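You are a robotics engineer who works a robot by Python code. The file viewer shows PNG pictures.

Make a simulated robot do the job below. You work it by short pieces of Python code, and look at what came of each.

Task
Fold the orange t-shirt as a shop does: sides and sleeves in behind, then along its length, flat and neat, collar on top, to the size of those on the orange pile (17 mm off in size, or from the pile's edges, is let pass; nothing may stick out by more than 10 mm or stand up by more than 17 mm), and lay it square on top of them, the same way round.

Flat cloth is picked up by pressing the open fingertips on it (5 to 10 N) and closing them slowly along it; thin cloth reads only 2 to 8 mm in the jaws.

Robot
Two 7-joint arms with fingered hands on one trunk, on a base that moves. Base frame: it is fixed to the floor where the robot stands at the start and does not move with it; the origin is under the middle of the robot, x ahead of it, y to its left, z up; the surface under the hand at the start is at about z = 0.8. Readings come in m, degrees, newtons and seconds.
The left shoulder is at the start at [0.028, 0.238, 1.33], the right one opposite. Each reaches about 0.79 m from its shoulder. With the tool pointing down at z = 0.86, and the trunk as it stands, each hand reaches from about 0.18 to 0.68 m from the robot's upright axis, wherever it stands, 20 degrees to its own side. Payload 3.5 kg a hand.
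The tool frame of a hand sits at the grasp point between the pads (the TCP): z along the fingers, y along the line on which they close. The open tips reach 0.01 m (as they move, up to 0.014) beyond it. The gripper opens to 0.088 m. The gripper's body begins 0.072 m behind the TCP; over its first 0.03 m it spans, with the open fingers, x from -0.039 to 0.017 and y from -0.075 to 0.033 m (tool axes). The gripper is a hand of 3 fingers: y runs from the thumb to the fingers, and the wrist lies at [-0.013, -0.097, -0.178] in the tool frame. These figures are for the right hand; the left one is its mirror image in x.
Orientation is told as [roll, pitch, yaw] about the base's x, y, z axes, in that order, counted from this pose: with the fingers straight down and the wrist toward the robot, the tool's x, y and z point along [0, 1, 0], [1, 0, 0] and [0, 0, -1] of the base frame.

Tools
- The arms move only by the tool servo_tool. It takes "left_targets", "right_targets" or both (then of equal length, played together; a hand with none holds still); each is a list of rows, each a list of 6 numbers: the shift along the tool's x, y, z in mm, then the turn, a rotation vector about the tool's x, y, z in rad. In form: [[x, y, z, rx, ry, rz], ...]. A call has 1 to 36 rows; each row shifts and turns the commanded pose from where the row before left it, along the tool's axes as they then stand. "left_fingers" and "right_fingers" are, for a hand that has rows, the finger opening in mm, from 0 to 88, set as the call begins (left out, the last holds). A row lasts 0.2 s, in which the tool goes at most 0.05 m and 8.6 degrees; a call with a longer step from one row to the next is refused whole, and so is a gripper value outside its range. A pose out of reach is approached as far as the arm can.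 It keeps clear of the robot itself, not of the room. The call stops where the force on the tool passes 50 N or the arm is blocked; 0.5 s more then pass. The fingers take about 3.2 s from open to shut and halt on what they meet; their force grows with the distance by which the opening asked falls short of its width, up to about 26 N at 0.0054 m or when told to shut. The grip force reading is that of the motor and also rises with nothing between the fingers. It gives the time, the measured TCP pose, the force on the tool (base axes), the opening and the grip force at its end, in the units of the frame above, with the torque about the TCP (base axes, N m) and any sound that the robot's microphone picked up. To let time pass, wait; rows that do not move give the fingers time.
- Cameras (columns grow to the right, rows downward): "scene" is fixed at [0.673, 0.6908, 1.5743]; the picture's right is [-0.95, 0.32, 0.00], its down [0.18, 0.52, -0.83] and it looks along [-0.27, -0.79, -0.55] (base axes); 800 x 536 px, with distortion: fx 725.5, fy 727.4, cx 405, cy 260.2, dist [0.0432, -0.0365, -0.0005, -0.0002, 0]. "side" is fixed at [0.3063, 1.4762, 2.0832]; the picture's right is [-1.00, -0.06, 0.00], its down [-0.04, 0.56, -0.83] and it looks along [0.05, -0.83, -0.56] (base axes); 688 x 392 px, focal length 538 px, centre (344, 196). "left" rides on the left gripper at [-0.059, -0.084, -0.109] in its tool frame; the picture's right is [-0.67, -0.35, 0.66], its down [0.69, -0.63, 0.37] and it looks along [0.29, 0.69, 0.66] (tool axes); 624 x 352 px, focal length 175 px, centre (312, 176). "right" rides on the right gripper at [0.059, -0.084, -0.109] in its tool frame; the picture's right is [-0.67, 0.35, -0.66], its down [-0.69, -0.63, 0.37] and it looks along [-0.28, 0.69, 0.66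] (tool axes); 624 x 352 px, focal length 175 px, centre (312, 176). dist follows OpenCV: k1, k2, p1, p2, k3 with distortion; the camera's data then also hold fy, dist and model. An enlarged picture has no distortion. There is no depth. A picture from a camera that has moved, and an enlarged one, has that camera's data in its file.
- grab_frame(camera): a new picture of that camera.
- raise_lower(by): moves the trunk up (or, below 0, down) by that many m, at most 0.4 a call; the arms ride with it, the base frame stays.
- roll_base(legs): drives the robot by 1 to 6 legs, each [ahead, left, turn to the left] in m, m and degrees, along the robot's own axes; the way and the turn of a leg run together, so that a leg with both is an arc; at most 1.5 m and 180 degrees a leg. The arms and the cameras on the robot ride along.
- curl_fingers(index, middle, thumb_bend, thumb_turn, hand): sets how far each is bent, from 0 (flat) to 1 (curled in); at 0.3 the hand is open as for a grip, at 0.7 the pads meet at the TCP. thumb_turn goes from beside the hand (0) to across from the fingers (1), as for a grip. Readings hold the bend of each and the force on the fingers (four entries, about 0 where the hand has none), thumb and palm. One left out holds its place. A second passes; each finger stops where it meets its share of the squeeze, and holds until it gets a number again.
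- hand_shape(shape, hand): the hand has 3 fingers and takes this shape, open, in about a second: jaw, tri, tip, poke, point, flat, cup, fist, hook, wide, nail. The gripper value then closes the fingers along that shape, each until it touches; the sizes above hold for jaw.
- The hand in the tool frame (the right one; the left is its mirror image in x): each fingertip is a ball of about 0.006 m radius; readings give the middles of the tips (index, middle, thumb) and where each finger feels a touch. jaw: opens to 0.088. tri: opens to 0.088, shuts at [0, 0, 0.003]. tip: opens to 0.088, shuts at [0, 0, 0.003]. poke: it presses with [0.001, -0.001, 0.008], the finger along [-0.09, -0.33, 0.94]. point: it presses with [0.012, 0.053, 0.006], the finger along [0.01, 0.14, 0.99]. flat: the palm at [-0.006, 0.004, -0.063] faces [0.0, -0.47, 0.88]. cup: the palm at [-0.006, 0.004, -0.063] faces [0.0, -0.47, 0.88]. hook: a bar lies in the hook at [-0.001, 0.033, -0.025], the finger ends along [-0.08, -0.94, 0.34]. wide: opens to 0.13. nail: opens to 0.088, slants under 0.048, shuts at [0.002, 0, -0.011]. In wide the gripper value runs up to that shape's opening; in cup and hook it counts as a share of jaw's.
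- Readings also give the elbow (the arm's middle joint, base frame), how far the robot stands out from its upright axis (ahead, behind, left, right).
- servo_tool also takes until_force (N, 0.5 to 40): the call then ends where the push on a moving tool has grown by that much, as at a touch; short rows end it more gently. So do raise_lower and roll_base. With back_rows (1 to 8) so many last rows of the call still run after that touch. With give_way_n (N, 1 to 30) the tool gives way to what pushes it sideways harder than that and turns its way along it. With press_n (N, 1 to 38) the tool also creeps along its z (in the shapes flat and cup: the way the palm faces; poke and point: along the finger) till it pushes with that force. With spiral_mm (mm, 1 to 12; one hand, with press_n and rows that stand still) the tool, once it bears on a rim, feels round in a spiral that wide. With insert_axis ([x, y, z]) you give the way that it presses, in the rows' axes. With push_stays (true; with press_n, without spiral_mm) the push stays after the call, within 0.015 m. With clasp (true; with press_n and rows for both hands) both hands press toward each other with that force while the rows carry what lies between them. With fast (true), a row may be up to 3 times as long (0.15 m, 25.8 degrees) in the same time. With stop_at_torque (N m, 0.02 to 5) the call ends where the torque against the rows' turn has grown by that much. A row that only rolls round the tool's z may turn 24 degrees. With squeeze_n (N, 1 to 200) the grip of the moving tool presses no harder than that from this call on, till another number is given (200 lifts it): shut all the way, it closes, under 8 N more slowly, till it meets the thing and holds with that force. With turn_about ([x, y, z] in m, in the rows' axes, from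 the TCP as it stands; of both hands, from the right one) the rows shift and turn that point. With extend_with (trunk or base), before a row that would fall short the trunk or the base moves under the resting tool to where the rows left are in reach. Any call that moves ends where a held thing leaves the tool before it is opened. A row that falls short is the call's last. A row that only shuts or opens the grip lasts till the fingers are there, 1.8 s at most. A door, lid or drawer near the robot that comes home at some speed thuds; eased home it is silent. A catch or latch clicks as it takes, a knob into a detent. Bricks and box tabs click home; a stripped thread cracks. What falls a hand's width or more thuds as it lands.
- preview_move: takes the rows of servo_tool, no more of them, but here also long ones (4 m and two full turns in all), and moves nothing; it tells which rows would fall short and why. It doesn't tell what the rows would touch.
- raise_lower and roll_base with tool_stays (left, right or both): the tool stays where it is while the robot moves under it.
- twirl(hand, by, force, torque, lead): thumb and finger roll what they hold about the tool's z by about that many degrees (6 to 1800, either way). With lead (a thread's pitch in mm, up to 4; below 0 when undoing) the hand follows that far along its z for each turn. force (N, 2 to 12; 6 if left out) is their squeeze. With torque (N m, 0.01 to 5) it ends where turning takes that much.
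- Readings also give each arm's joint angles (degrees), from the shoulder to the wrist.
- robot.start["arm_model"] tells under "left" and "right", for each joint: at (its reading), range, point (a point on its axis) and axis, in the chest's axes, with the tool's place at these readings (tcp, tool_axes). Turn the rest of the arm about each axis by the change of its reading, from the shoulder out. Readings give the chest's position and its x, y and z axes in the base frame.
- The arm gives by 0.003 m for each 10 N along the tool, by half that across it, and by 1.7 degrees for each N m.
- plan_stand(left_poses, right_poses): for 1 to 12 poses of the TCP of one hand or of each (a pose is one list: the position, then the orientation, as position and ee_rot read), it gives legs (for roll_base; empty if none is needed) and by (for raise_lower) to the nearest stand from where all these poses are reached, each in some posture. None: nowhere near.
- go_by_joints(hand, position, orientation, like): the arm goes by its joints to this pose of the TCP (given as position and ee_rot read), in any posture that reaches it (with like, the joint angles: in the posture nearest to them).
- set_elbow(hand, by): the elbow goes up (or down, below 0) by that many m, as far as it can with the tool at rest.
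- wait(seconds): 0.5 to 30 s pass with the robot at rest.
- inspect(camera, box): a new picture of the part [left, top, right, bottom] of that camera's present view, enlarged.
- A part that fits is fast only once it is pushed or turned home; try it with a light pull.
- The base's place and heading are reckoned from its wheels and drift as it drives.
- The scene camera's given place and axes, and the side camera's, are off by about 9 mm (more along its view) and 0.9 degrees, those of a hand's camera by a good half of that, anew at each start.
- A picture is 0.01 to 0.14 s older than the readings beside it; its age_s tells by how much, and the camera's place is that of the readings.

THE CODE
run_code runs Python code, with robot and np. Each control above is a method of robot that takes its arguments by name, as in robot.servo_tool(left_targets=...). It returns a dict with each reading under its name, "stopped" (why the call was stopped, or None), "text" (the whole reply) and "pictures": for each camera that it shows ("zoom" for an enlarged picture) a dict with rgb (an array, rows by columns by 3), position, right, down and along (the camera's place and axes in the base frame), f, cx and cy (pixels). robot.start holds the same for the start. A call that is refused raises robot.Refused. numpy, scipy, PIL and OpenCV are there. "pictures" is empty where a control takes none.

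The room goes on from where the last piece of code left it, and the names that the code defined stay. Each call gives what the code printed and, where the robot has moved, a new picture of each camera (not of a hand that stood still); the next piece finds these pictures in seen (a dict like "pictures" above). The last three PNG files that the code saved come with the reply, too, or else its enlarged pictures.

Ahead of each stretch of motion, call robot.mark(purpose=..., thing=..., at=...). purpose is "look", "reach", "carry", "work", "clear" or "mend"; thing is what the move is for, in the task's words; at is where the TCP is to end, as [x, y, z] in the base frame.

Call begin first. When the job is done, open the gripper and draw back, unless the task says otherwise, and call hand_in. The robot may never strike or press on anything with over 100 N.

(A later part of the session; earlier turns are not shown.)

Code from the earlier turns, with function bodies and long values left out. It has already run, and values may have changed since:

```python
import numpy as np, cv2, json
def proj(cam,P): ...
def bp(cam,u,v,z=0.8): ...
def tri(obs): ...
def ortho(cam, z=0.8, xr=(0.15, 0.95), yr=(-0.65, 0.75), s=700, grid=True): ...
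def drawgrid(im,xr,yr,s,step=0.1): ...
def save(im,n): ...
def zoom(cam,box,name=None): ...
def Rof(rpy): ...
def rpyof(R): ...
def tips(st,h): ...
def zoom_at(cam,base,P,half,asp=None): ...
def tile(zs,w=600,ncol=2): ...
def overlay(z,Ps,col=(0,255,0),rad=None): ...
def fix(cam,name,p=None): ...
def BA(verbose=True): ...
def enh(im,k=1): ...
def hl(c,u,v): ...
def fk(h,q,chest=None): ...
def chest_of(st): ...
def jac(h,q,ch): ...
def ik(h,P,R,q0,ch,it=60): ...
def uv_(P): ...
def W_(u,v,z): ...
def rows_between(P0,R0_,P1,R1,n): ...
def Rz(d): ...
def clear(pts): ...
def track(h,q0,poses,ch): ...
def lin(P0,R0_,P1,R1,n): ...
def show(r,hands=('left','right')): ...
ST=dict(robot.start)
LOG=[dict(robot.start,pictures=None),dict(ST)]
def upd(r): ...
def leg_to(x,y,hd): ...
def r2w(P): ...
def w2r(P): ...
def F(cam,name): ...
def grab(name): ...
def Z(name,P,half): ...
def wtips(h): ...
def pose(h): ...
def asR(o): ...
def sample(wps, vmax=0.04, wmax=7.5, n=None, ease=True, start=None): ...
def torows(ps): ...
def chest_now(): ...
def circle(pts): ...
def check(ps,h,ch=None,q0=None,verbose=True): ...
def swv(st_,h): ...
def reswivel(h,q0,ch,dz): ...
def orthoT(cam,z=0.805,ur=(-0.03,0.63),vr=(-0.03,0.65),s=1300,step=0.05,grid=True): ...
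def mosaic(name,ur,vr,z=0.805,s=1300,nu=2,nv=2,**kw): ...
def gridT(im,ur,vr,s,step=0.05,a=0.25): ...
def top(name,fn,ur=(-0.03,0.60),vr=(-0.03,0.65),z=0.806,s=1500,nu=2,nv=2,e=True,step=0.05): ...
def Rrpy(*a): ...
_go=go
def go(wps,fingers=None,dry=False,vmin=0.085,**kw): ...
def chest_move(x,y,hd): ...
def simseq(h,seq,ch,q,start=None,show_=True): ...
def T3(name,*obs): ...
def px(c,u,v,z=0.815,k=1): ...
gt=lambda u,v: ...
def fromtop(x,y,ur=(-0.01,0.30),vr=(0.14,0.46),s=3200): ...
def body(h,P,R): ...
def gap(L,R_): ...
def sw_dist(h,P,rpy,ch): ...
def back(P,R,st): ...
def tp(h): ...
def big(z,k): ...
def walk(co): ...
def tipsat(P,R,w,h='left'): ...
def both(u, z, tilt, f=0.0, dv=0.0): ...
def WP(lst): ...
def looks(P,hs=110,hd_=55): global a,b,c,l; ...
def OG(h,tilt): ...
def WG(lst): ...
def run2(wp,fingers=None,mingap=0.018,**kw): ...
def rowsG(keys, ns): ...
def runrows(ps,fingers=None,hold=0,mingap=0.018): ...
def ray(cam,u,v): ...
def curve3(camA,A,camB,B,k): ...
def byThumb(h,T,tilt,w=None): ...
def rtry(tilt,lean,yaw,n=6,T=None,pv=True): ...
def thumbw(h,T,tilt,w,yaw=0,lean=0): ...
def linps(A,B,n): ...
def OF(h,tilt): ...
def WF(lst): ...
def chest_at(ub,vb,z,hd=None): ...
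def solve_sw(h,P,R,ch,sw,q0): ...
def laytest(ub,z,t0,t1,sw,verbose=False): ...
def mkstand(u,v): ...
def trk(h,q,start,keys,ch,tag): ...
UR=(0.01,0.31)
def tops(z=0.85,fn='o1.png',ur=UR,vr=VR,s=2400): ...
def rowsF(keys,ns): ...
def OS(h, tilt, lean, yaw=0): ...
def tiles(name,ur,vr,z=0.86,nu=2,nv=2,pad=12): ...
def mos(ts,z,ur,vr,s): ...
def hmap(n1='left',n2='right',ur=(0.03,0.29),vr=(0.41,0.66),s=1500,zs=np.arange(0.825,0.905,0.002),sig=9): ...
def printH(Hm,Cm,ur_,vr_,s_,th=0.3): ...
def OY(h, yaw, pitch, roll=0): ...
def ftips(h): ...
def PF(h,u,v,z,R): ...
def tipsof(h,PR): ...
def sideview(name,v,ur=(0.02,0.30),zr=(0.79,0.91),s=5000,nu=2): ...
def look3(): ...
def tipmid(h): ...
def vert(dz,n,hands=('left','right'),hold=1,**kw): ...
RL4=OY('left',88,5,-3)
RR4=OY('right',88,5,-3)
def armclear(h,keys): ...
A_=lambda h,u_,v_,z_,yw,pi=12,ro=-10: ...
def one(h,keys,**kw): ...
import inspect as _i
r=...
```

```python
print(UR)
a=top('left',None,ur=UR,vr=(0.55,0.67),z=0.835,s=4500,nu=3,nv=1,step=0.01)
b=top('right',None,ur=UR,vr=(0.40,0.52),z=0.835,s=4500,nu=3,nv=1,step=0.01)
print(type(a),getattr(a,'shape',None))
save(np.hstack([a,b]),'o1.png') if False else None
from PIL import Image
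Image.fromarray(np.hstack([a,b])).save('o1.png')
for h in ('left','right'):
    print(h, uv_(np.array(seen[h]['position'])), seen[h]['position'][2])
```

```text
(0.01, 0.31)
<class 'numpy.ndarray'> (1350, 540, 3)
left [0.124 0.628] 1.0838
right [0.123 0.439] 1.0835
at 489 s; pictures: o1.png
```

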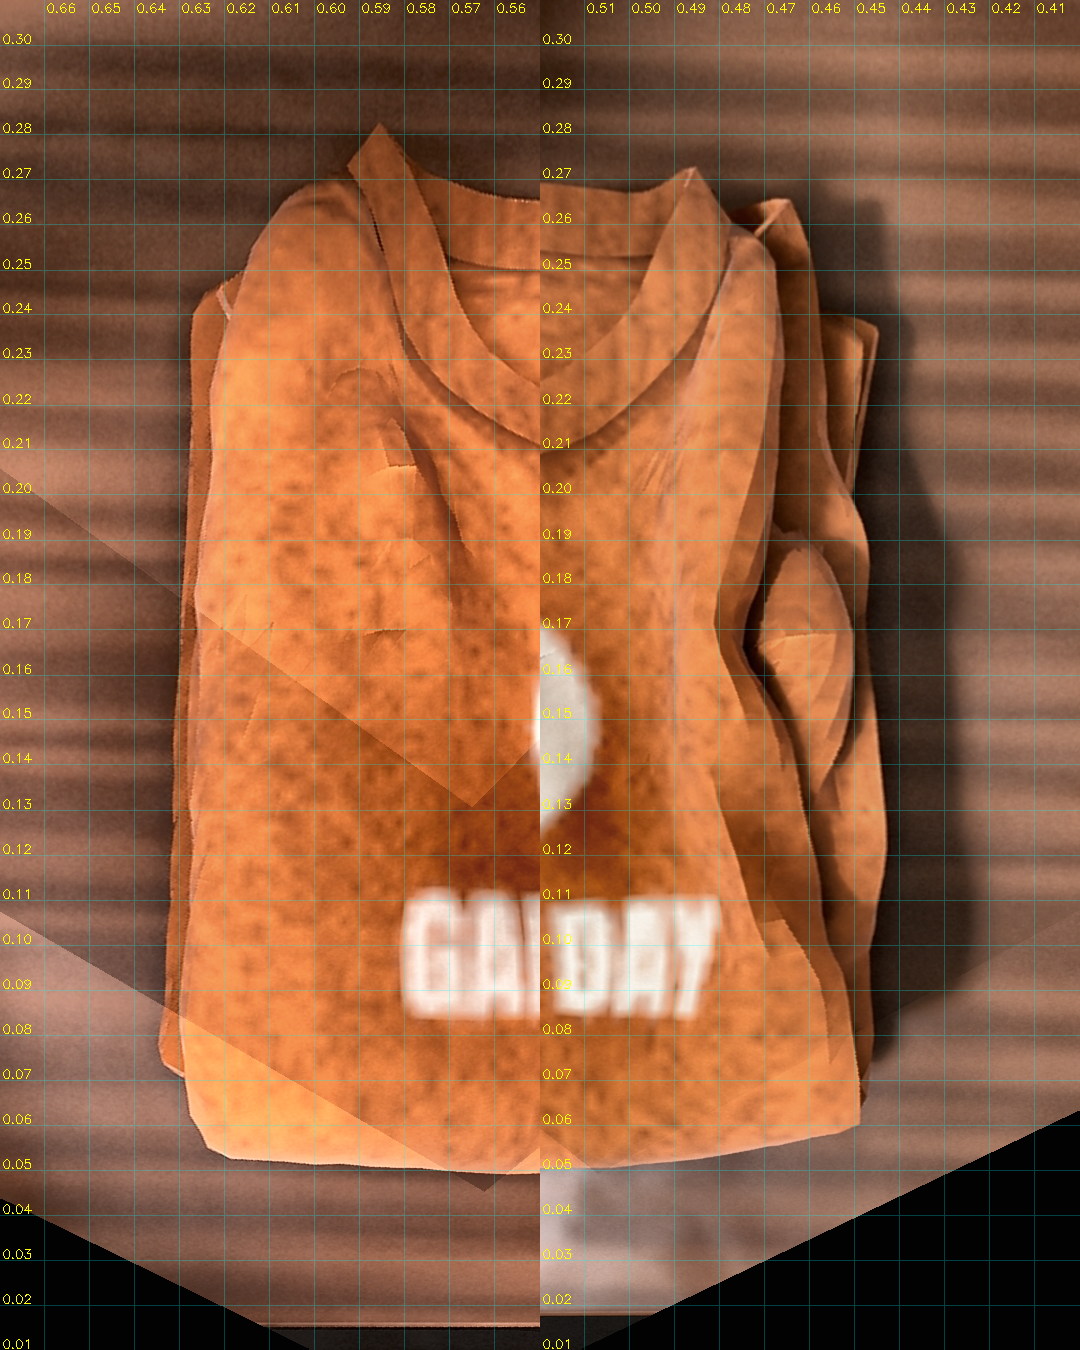

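```python
print(type(LOG), len(LOG))
try:
    print(LOG[-1] if not isinstance(LOG,dict) else list(LOG.keys())[-5:])
except Exception as e: print(e)
big_=[(k,type(v).__name__,getattr(v,'shape',None)) for k,v in list(globals().items()) if isinstance(v,np.ndarray) and v.size>20000]
print(big_[-30:])
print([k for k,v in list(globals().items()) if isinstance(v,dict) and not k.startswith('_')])
```

```text
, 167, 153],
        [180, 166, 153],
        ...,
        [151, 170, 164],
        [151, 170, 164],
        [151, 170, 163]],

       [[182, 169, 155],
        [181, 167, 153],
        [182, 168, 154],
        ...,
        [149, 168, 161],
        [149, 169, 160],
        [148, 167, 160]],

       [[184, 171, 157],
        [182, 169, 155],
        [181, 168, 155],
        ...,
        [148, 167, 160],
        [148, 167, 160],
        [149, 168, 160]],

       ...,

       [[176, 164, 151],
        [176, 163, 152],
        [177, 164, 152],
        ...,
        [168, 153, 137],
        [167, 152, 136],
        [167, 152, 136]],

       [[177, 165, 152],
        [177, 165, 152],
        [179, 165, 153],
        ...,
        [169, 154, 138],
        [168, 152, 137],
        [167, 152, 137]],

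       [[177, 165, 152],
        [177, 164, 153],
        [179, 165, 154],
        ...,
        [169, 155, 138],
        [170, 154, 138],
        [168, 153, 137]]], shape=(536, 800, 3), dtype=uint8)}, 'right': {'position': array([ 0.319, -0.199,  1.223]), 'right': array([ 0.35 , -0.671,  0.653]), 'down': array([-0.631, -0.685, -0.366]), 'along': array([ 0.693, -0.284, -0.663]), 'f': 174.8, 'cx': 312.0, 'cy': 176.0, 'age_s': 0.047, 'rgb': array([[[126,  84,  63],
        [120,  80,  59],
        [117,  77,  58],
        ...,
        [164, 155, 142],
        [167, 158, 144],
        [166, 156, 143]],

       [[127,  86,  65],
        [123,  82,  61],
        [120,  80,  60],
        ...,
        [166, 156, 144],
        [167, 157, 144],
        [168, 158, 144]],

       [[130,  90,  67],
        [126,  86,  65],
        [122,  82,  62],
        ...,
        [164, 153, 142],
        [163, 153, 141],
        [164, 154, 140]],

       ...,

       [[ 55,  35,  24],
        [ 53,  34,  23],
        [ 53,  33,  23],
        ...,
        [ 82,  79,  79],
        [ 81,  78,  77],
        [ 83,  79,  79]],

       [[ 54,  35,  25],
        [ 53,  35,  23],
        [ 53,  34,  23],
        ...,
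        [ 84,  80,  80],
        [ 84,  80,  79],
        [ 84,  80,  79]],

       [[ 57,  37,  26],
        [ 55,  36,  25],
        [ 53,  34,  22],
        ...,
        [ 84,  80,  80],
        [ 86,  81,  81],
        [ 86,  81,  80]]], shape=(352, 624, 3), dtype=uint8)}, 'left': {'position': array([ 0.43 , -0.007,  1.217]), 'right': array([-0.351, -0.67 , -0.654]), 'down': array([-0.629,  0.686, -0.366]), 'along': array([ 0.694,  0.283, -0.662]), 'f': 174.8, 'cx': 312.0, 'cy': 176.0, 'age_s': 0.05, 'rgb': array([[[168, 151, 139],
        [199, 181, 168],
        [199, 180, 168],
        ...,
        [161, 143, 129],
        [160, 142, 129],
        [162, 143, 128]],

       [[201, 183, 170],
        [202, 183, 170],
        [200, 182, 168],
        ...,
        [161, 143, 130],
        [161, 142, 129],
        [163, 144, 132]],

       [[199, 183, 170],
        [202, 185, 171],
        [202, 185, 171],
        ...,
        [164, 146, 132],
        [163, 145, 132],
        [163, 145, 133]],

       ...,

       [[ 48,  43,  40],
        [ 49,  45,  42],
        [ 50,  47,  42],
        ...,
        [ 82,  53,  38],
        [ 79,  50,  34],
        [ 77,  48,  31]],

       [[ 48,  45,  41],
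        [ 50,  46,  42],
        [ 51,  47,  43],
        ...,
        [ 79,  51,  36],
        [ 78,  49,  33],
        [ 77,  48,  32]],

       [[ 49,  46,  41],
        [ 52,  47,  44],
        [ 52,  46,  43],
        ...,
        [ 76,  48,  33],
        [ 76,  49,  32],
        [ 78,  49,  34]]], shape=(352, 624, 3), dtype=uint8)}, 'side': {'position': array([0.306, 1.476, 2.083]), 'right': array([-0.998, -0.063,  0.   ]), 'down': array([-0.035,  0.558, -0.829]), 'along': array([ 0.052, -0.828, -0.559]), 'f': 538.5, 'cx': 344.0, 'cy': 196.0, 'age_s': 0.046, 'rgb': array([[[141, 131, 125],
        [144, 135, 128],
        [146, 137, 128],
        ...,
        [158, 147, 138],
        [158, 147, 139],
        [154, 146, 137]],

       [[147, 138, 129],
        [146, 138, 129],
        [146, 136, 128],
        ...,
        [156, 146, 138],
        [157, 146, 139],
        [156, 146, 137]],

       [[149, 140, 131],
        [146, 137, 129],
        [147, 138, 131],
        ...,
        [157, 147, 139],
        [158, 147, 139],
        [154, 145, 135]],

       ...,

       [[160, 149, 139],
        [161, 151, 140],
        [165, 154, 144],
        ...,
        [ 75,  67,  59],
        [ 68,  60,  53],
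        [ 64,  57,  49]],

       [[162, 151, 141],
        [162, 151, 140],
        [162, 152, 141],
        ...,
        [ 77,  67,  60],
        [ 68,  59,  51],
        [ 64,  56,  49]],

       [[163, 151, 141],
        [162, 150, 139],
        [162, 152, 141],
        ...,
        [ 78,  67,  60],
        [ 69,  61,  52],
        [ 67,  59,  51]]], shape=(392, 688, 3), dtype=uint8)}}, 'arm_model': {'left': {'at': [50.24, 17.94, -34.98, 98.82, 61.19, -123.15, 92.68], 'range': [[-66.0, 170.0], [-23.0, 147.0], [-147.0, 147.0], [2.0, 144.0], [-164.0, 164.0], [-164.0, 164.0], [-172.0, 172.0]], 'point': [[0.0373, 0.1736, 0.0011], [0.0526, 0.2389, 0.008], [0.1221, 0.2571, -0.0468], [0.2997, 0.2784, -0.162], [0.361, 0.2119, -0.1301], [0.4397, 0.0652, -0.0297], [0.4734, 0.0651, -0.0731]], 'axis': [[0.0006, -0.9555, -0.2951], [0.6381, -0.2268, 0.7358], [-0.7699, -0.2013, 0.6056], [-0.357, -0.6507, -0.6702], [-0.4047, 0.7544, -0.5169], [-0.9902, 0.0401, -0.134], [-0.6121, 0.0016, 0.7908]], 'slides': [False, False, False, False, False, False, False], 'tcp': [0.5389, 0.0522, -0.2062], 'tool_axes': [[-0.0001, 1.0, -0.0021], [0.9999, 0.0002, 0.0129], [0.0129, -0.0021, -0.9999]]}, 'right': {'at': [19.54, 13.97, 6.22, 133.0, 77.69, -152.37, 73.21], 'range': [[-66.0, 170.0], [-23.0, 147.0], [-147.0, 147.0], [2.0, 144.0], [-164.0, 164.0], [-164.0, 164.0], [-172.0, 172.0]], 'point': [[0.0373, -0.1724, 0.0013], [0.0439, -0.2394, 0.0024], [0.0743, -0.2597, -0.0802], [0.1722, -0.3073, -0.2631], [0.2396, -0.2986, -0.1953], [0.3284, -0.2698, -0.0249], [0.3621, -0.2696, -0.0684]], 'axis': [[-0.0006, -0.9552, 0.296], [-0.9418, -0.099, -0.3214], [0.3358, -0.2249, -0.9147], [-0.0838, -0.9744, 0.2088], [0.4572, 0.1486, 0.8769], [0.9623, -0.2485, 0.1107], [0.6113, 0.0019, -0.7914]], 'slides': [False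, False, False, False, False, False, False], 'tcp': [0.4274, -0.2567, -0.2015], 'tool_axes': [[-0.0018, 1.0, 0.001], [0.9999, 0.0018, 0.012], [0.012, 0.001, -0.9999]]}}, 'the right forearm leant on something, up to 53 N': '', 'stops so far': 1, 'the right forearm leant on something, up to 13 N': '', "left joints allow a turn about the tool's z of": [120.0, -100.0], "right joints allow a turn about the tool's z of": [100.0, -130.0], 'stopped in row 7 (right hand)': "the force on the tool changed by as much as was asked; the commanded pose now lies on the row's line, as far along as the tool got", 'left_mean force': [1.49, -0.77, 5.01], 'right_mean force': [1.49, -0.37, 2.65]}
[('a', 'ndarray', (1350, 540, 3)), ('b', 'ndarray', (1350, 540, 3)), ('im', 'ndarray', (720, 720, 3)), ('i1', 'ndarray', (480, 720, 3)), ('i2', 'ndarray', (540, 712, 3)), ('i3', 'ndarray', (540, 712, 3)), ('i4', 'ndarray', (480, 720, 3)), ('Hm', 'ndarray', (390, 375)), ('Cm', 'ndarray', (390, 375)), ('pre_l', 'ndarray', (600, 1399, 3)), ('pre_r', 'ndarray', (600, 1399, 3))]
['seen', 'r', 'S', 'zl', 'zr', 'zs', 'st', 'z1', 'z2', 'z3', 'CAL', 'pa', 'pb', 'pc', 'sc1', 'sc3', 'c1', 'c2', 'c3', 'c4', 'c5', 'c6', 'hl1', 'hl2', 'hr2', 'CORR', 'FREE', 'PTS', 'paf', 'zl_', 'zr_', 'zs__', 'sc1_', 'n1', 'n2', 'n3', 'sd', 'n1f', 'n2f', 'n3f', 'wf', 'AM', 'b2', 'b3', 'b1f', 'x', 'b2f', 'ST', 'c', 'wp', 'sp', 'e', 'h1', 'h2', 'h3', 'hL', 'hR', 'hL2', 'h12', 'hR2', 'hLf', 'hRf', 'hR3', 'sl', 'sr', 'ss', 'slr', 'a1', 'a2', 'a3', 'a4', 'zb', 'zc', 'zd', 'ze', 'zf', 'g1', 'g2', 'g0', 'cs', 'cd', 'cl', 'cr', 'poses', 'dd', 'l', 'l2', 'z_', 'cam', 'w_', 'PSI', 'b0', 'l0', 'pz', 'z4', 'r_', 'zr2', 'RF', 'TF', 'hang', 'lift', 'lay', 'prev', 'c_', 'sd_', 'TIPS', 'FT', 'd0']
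at 489 s; pictures: none, as the robot has not moved
```

```python
import cv2
Hm2,Cm2,ur2,vr2,s2=hmap(zs=np.arange(0.822,0.876,0.001),sig=7)
print(Hm2.shape,ur2,vr2,s2)
Hs=cv2.medianBlur(((Hm2-0.82)*4000).astype(np.uint8),9).astype(float)/4000+0.82
col=cv2.applyColorMap(np.clip((Hs-0.835)/0.035*255,0,255).astype(np.uint8),cv2.COLORMAP_TURBO)[:,:,::-1].copy()
col[Cm2<0.3]=(60,60,60)
col=cv2.resize(col,None,fx=3,fy=3,interpolation=cv2.INTER_NEAREST)
for u_ in np.arange(0.04,0.29,0.02):
    y=int((ur2[1]-u_)*s2*3); cv2.line(col,(0,y),(col.shape[1],y),(255,255,255),1); cv2.putText(col,'%.2f'%u_,(2,y-2),0,0.5,(255,255,255),1)
for v_ in np.arange(0.42,0.66,0.02):
    x_=int((vr2[1]-v_)*s2*3); cv2.line(col,(x_,0),(x_,col.shape[0]),(255,255,255),1); cv2.putText(col,'%.2f'%v_,(x_+2,14),0,0.5,(255,255,255),1)
bar=cv2.applyColorMap(np.tile(np.linspace(255,0,col.shape[0]).astype(np.uint8)[:,None],(1,70)),cv2.COLORMAP_TURBO)[:,:,::-1].copy()
for z__ in np.arange(0.835,0.871,0.005):
    y=int((0.87-z__)/0.035*(col.shape[0]-1)); cv2.putText(bar,'%.3f'%z__,(2,min(max(y,12),col.shape[0]-2)),0,0.5,(0,0,0),1)
Image.fromarray(np.hstack([col,bar])).save('o1.png')
uu=ur2[1]-np.arange(Hs.shape[0])/s2; vv=vr2[1]-np.arange(Hs.shape[1])/s2
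m=(Cm2>0.4)&(uu[:,None]>0.06)&(uu[:,None]<0.255)&(vv[None]>0.465)&(vv[None]<0.62)
print(np.percentile(Hs[m],[2,10,25,50,75,90,98]))
```

```text
(390, 375) (0.03, 0.29) (0.41, 0.66) 1500
[0.834 0.846 0.849 0.853 0.858 0.861 0.863]
at 489 s; pictures: o1.png
```

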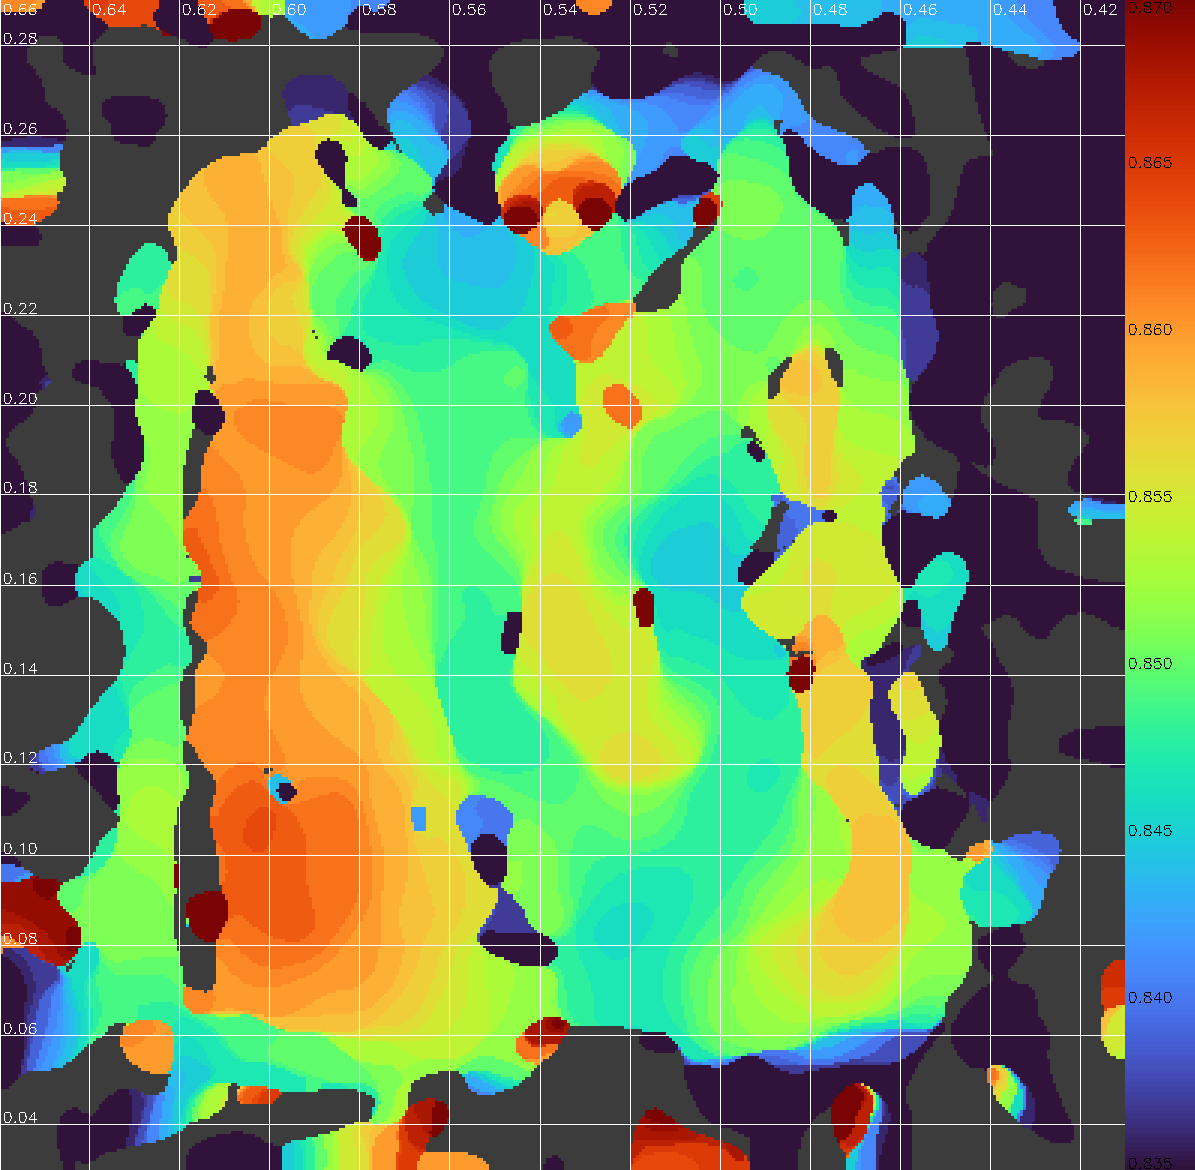

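```python
import copy
TOP_L=copy.deepcopy(seen['left']); TOP_R=copy.deepcopy(seen['right'])
EU=W_(1,0,0)-W_(0,0,0); EV=W_(0,1,0)-W_(0,0,0); EZ=np.array([0,0,1.])
def RT(t):
    t=np.radians(t); y=np.cos(t)*EV+np.sin(t)*EZ; z=np.sin(t)*EV-np.cos(t)*EZ
    return np.column_stack([np.cross(y,z),y,z])
print(np.round(RT(23),3)); print(np.round(RR4,3))
def PT(u_,v_,z_,R,op):   # pose with the thumb-tip centre at (u,v,z) for jaw opening op (m)
    return (W_(u_,v_,z_)-R@np.array([0,-(op/2+0.0065),0.003]),R)
RJ=RT(40)
PA=PT(0.197,0.446,0.878,RJ,0.030)
print(uv_(PA[0]),PA[0][2])
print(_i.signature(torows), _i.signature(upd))
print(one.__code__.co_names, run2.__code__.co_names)
print(armclear('right',[PA,PT(0.197,0.472,0.841,RJ,0.030)]))
```

```text
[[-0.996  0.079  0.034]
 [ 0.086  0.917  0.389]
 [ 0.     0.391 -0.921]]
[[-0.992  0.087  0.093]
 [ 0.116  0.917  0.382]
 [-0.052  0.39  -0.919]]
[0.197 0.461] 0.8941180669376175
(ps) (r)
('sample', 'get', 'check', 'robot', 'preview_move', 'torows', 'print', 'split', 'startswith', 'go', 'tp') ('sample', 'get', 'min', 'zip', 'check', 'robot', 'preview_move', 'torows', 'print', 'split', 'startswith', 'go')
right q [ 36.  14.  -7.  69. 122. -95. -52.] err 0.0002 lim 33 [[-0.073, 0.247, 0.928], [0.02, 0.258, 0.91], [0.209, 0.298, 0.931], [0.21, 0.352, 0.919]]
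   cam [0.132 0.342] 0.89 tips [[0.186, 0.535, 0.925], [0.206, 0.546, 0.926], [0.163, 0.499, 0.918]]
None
at 489 s; pictures: none, as the robot has not moved
```

```python
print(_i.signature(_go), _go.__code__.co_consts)
robot.mark(purpose='reach',thing="right edge of the orange t-shirt's top half",at=[float(x) for x in PT(0.197,0.472,0.841,RJ,0.030)[0]])
r=robot.hand_shape(shape='jaw',hand='right'); upd(r)
r=go({'right':[PA]},fingers={'right':30},vmax=0.03,wmax=7.5)
print(tp('right'))
look3()
```

```text
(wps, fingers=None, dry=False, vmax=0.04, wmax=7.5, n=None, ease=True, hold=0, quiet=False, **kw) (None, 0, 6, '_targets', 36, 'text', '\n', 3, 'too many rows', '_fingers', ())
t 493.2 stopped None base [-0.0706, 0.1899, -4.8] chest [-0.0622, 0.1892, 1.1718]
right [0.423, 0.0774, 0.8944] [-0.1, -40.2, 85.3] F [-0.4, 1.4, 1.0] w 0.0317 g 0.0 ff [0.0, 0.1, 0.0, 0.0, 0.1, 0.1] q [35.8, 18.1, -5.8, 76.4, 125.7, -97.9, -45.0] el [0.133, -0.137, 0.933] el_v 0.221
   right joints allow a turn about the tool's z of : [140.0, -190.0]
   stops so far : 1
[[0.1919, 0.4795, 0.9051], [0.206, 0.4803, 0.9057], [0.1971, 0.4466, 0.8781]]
at 493 s; pictures: scene, right, side, o1.png, o2.png, o3.png
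```

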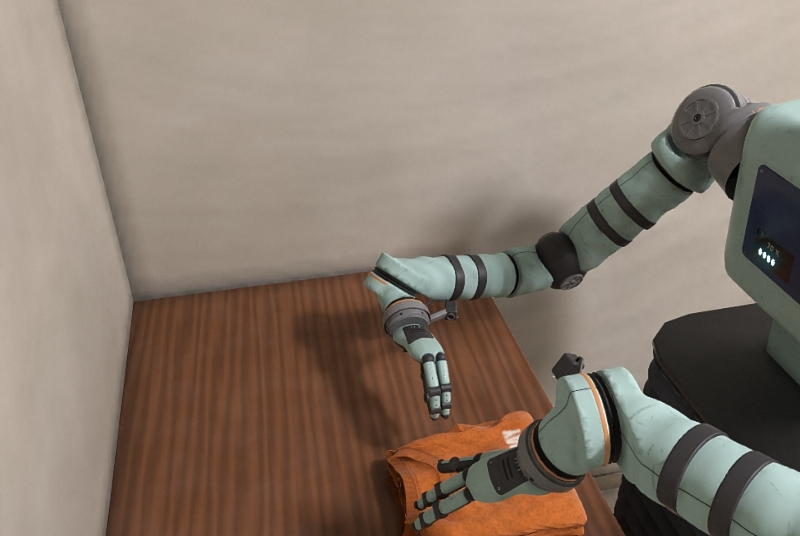

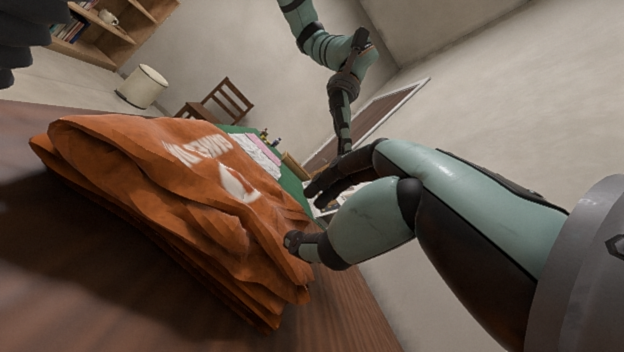

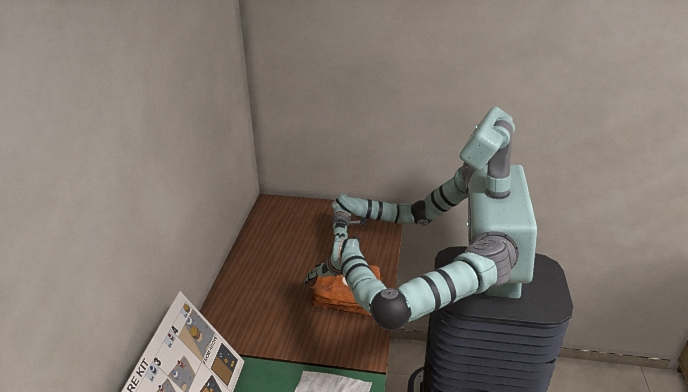

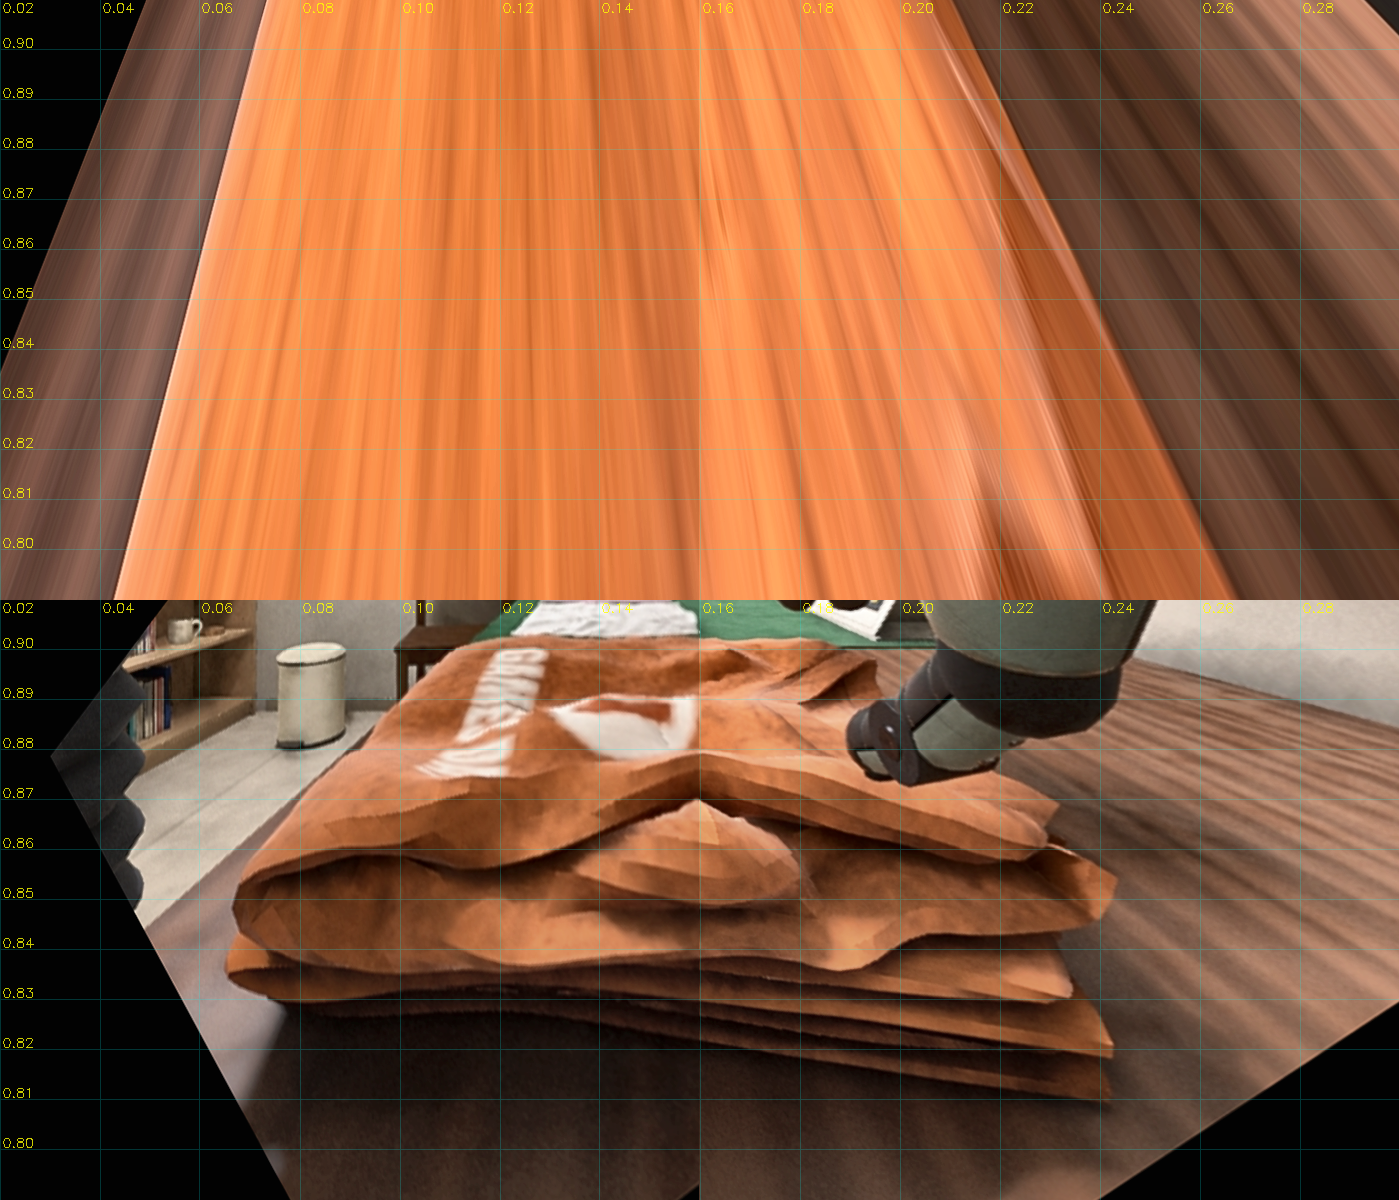

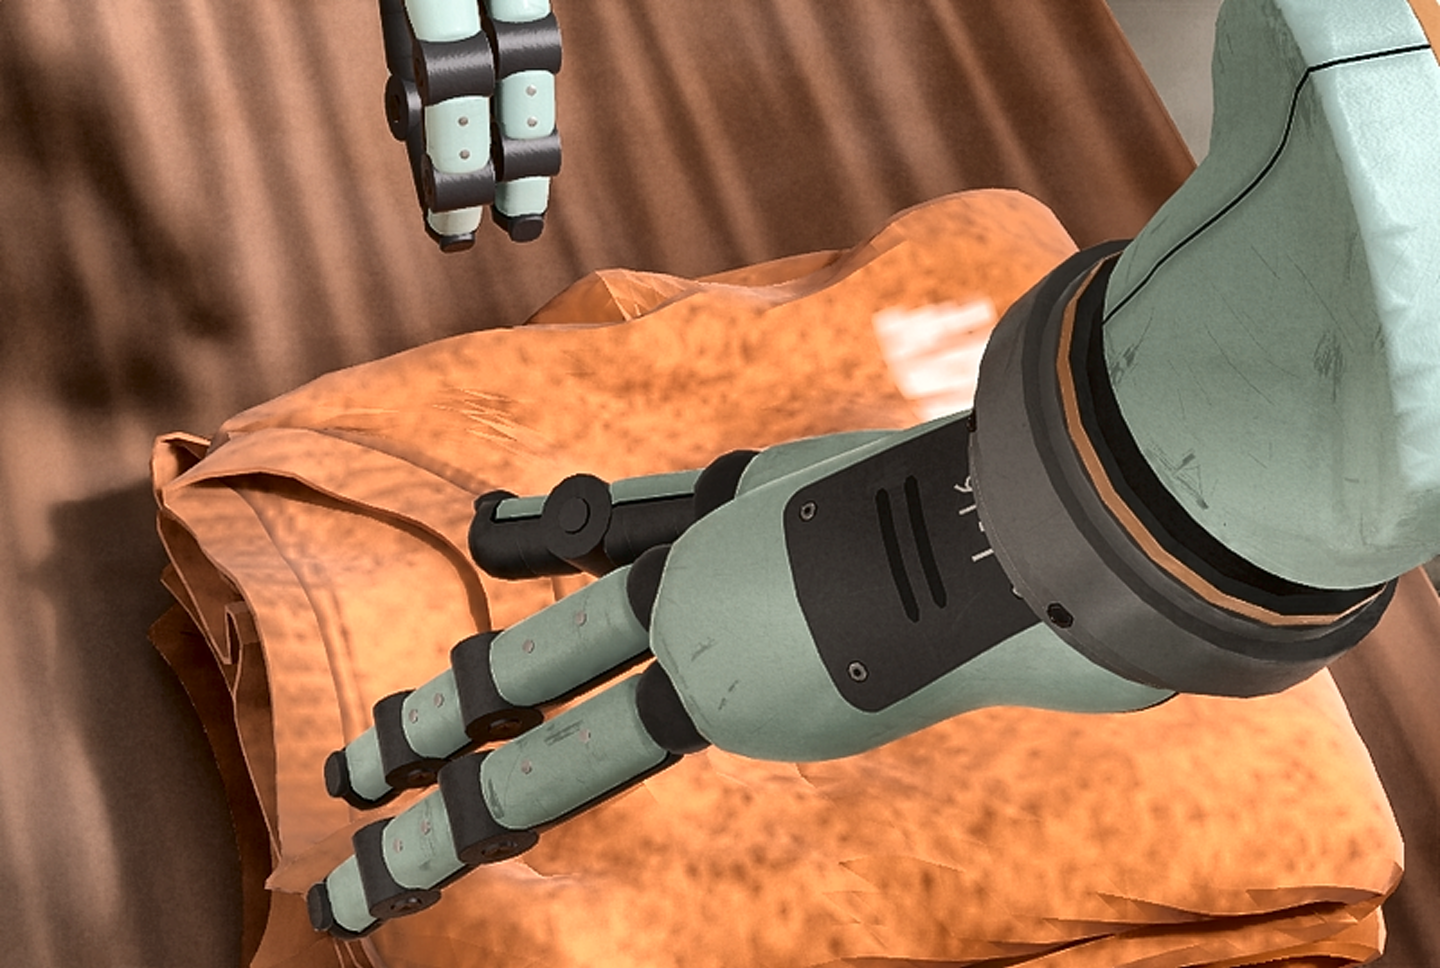

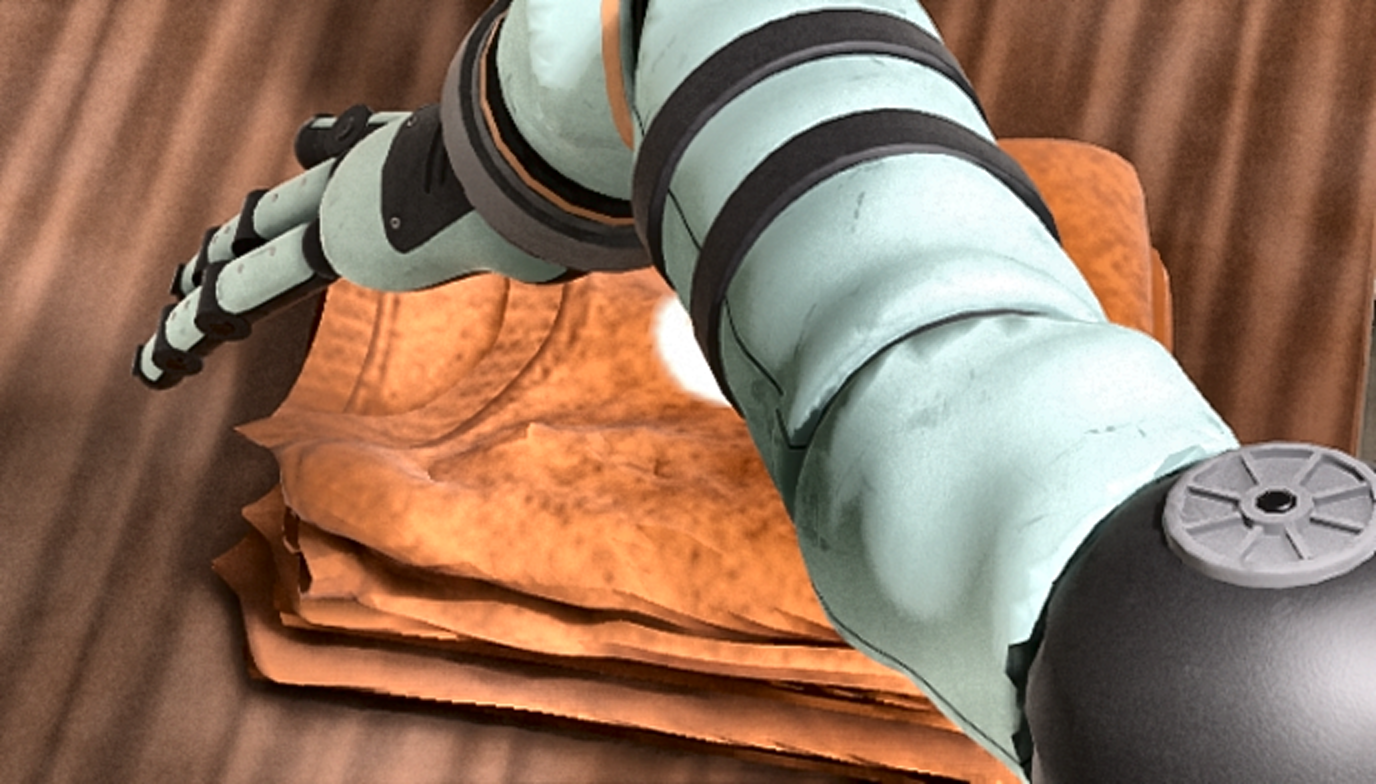

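```python
RJ=RT(52)
K=[PT(0.175,0.434,0.868,RT(47),0.030),PT(0.163,0.439,0.857,RJ,0.030),PT(0.163,0.457,0.846,RJ,0.030),PT(0.163,0.472,0.842,RJ,0.030)]
armclear('right',K+[PT(0.163,0.497,0.842,RJ,0.030)])
armclear('right',K)
r=one('right',K,vmax=0.009,wmax=4)
def lookR():
    a=sideview('right',0.46,ur=(0.04,0.28),zr=(0.80,0.90),s=5800)
    b=top('left',None,ur=(0.03,0.29),vr=(0.41,0.66),z=0.852,s=3600,nu=2,nv=2,step=0.01)
    Image.fromarray(a).save('o1.png'); Image.fromarray(b).save('o2.png')
lookR()
```

```text
right q [ 29.   8.  -4.  73. 128. -96. -57.] err 0.0001 lim 28 [[-0.108, 0.265, 0.903], [-0.016, 0.275, 0.881], [0.176, 0.308, 0.894], [0.176, 0.363, 0.893]]
   cam [0.098 0.359] 0.863 tips [[0.158, 0.523, 0.875], [0.172, 0.524, 0.876], [0.163, 0.497, 0.842]]
right q [ 29.  11.  -3.  73. 131. -99. -56.] err 0.0001 lim 28 [[-0.11, 0.25, 0.904], [-0.017, 0.257, 0.882], [0.176, 0.283, 0.894], [0.176, 0.338, 0.893]]
   cam [0.098 0.334] 0.863 tips [[0.158, 0.498, 0.875], [0.172, 0.499, 0.876], [0.163, 0.472, 0.842]]
right rows 11 maxerr 0.0001 end q [ 29.  11.  -3.  73. 131. -99. -56.] elbow [ 0.102 -0.105  0.904] min elbow v 0.219 worst-case v 0.111 swivel end 15
every row is in reach
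t 495.8 stopped None base [-0.0706, 0.1899, -4.8] chest [-0.0627, 0.1892, 1.1729]
right [0.3904, 0.1013, 0.8598] [0.7, -51.7, 84.2] F [1.6, 0.2, -0.4] w 0.0317 g 0.0 ff [0.0, 0.1, 0.1, 0.0, 0.0, 0.0] q [28.0, 12.8, -5.1, 74.1, 131.9, -96.0, -56.7] el [0.096, -0.115, 0.906] el_v 0.24
   right joints allow a turn about the tool's z of : [140.0, -180.0]
   stops so far : 1
[[0.2639, 0.6361, 0.947], [0.2704, 0.6509, 0.9344], [0.2368, 0.6211, 0.9807]] [[0.1576, 0.498, 0.874], [0.1717, 0.4986, 0.8745], [0.1623, 0.4711, 0.8409]]
at 496 s; pictures: scene, right, side, o1.png, o2.png
```

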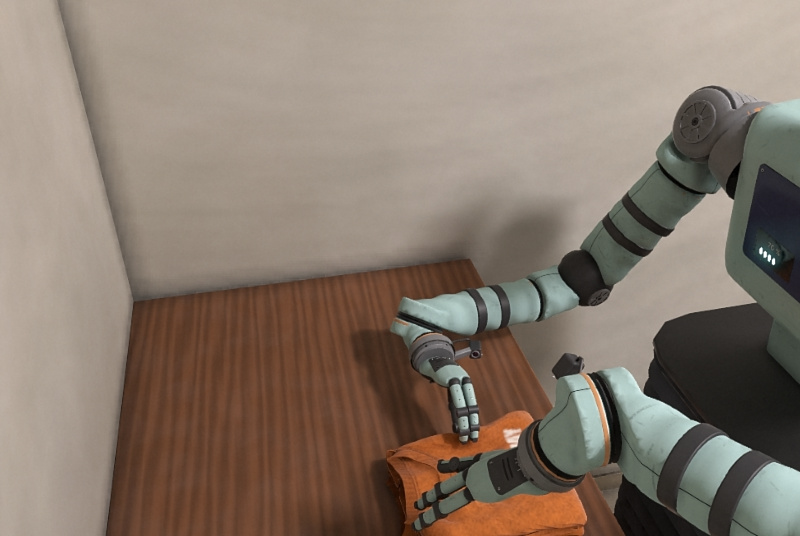

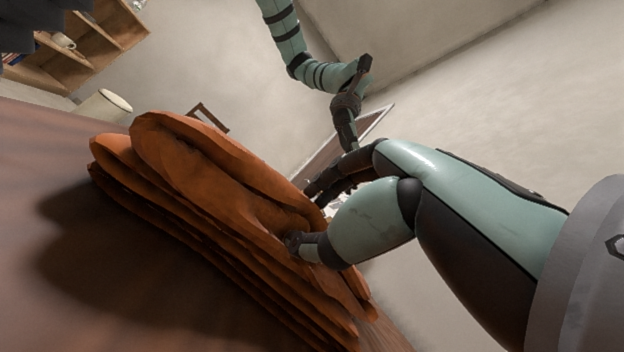

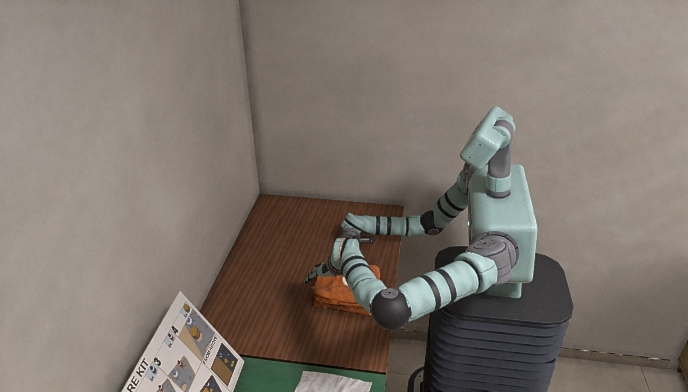

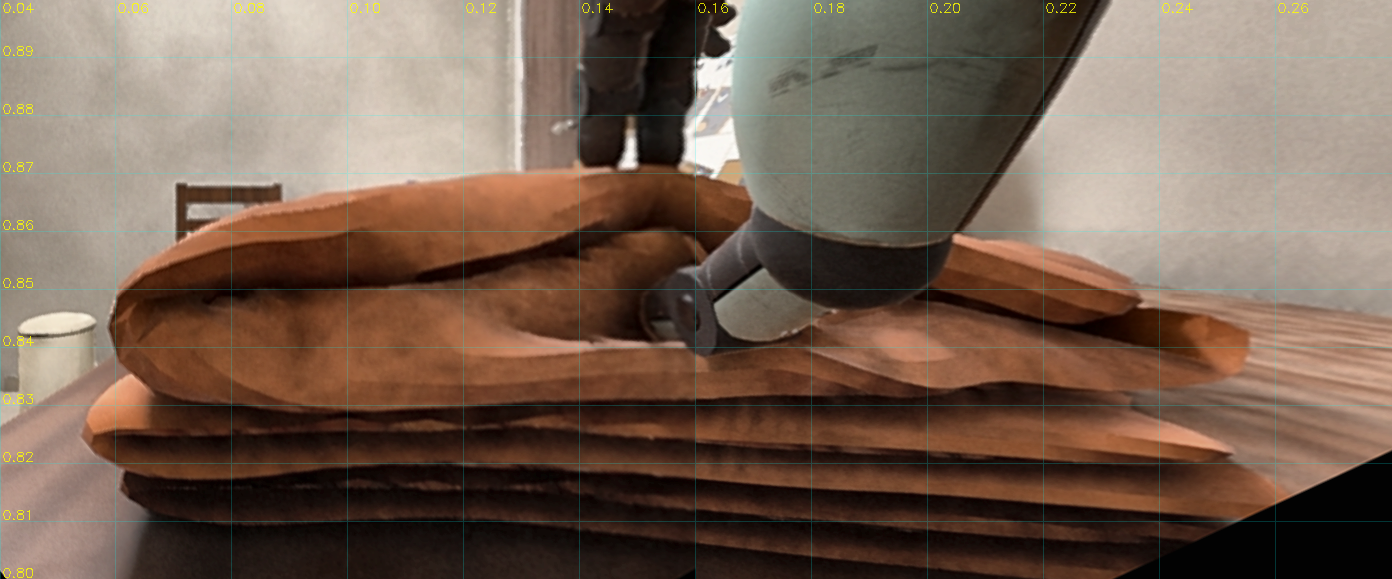

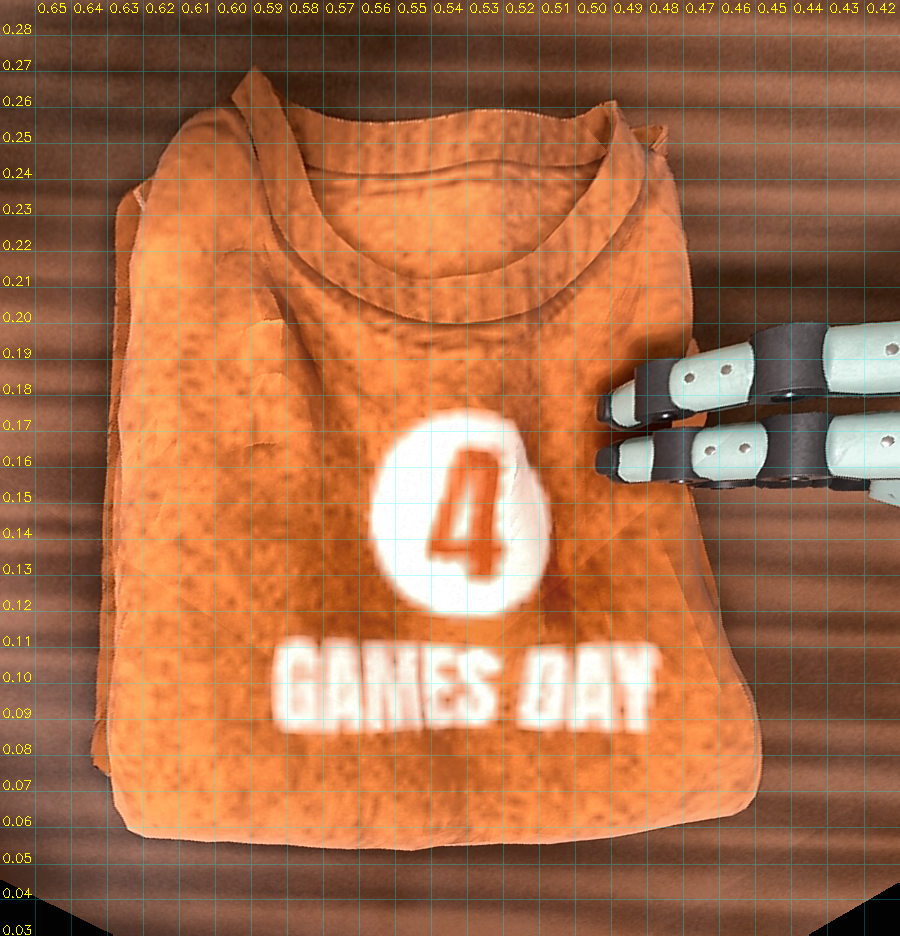

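```python
robot.mark(purpose='work',thing="tuck in the orange t-shirt's right side",at=[float(x) for x in PT(0.163,0.506,0.842,RJ,0.038)[0]])
r=go({'right':[PT(0.163,0.484,0.842,RJ,0.038),PT(0.163,0.506,0.842,RJ,0.038)]},fingers={'right':38},vmax=0.006,wmax=4)
print(tp('right'))
lookR()
```

```text
t 498.0 stopped None base [-0.0706, 0.1899, -4.8] chest [-0.0624, 0.1894, 1.1722]
right [0.3939, 0.1379, 0.865] [-0.2, -52.0, 85.4] F [0.6, -0.9, -0.2] w 0.038 g 0.1 ff [0.0, 0.1, 0.0, 0.0, 0.0, 0.0] q [29.8, 12.6, -11.3, 74.6, 130.6, -88.3, -59.9] el [0.104, -0.11, 0.908] el_v 0.246
   right joints allow a turn about the tool's z of : [120.0, -180.0]
   stops so far : 1
[[0.1577, 0.5382, 0.8829], [0.1721, 0.5368, 0.8829], [0.1625, 0.5055, 0.8423]]
at 498 s; pictures: scene, right, side, o1.png, o2.png
```

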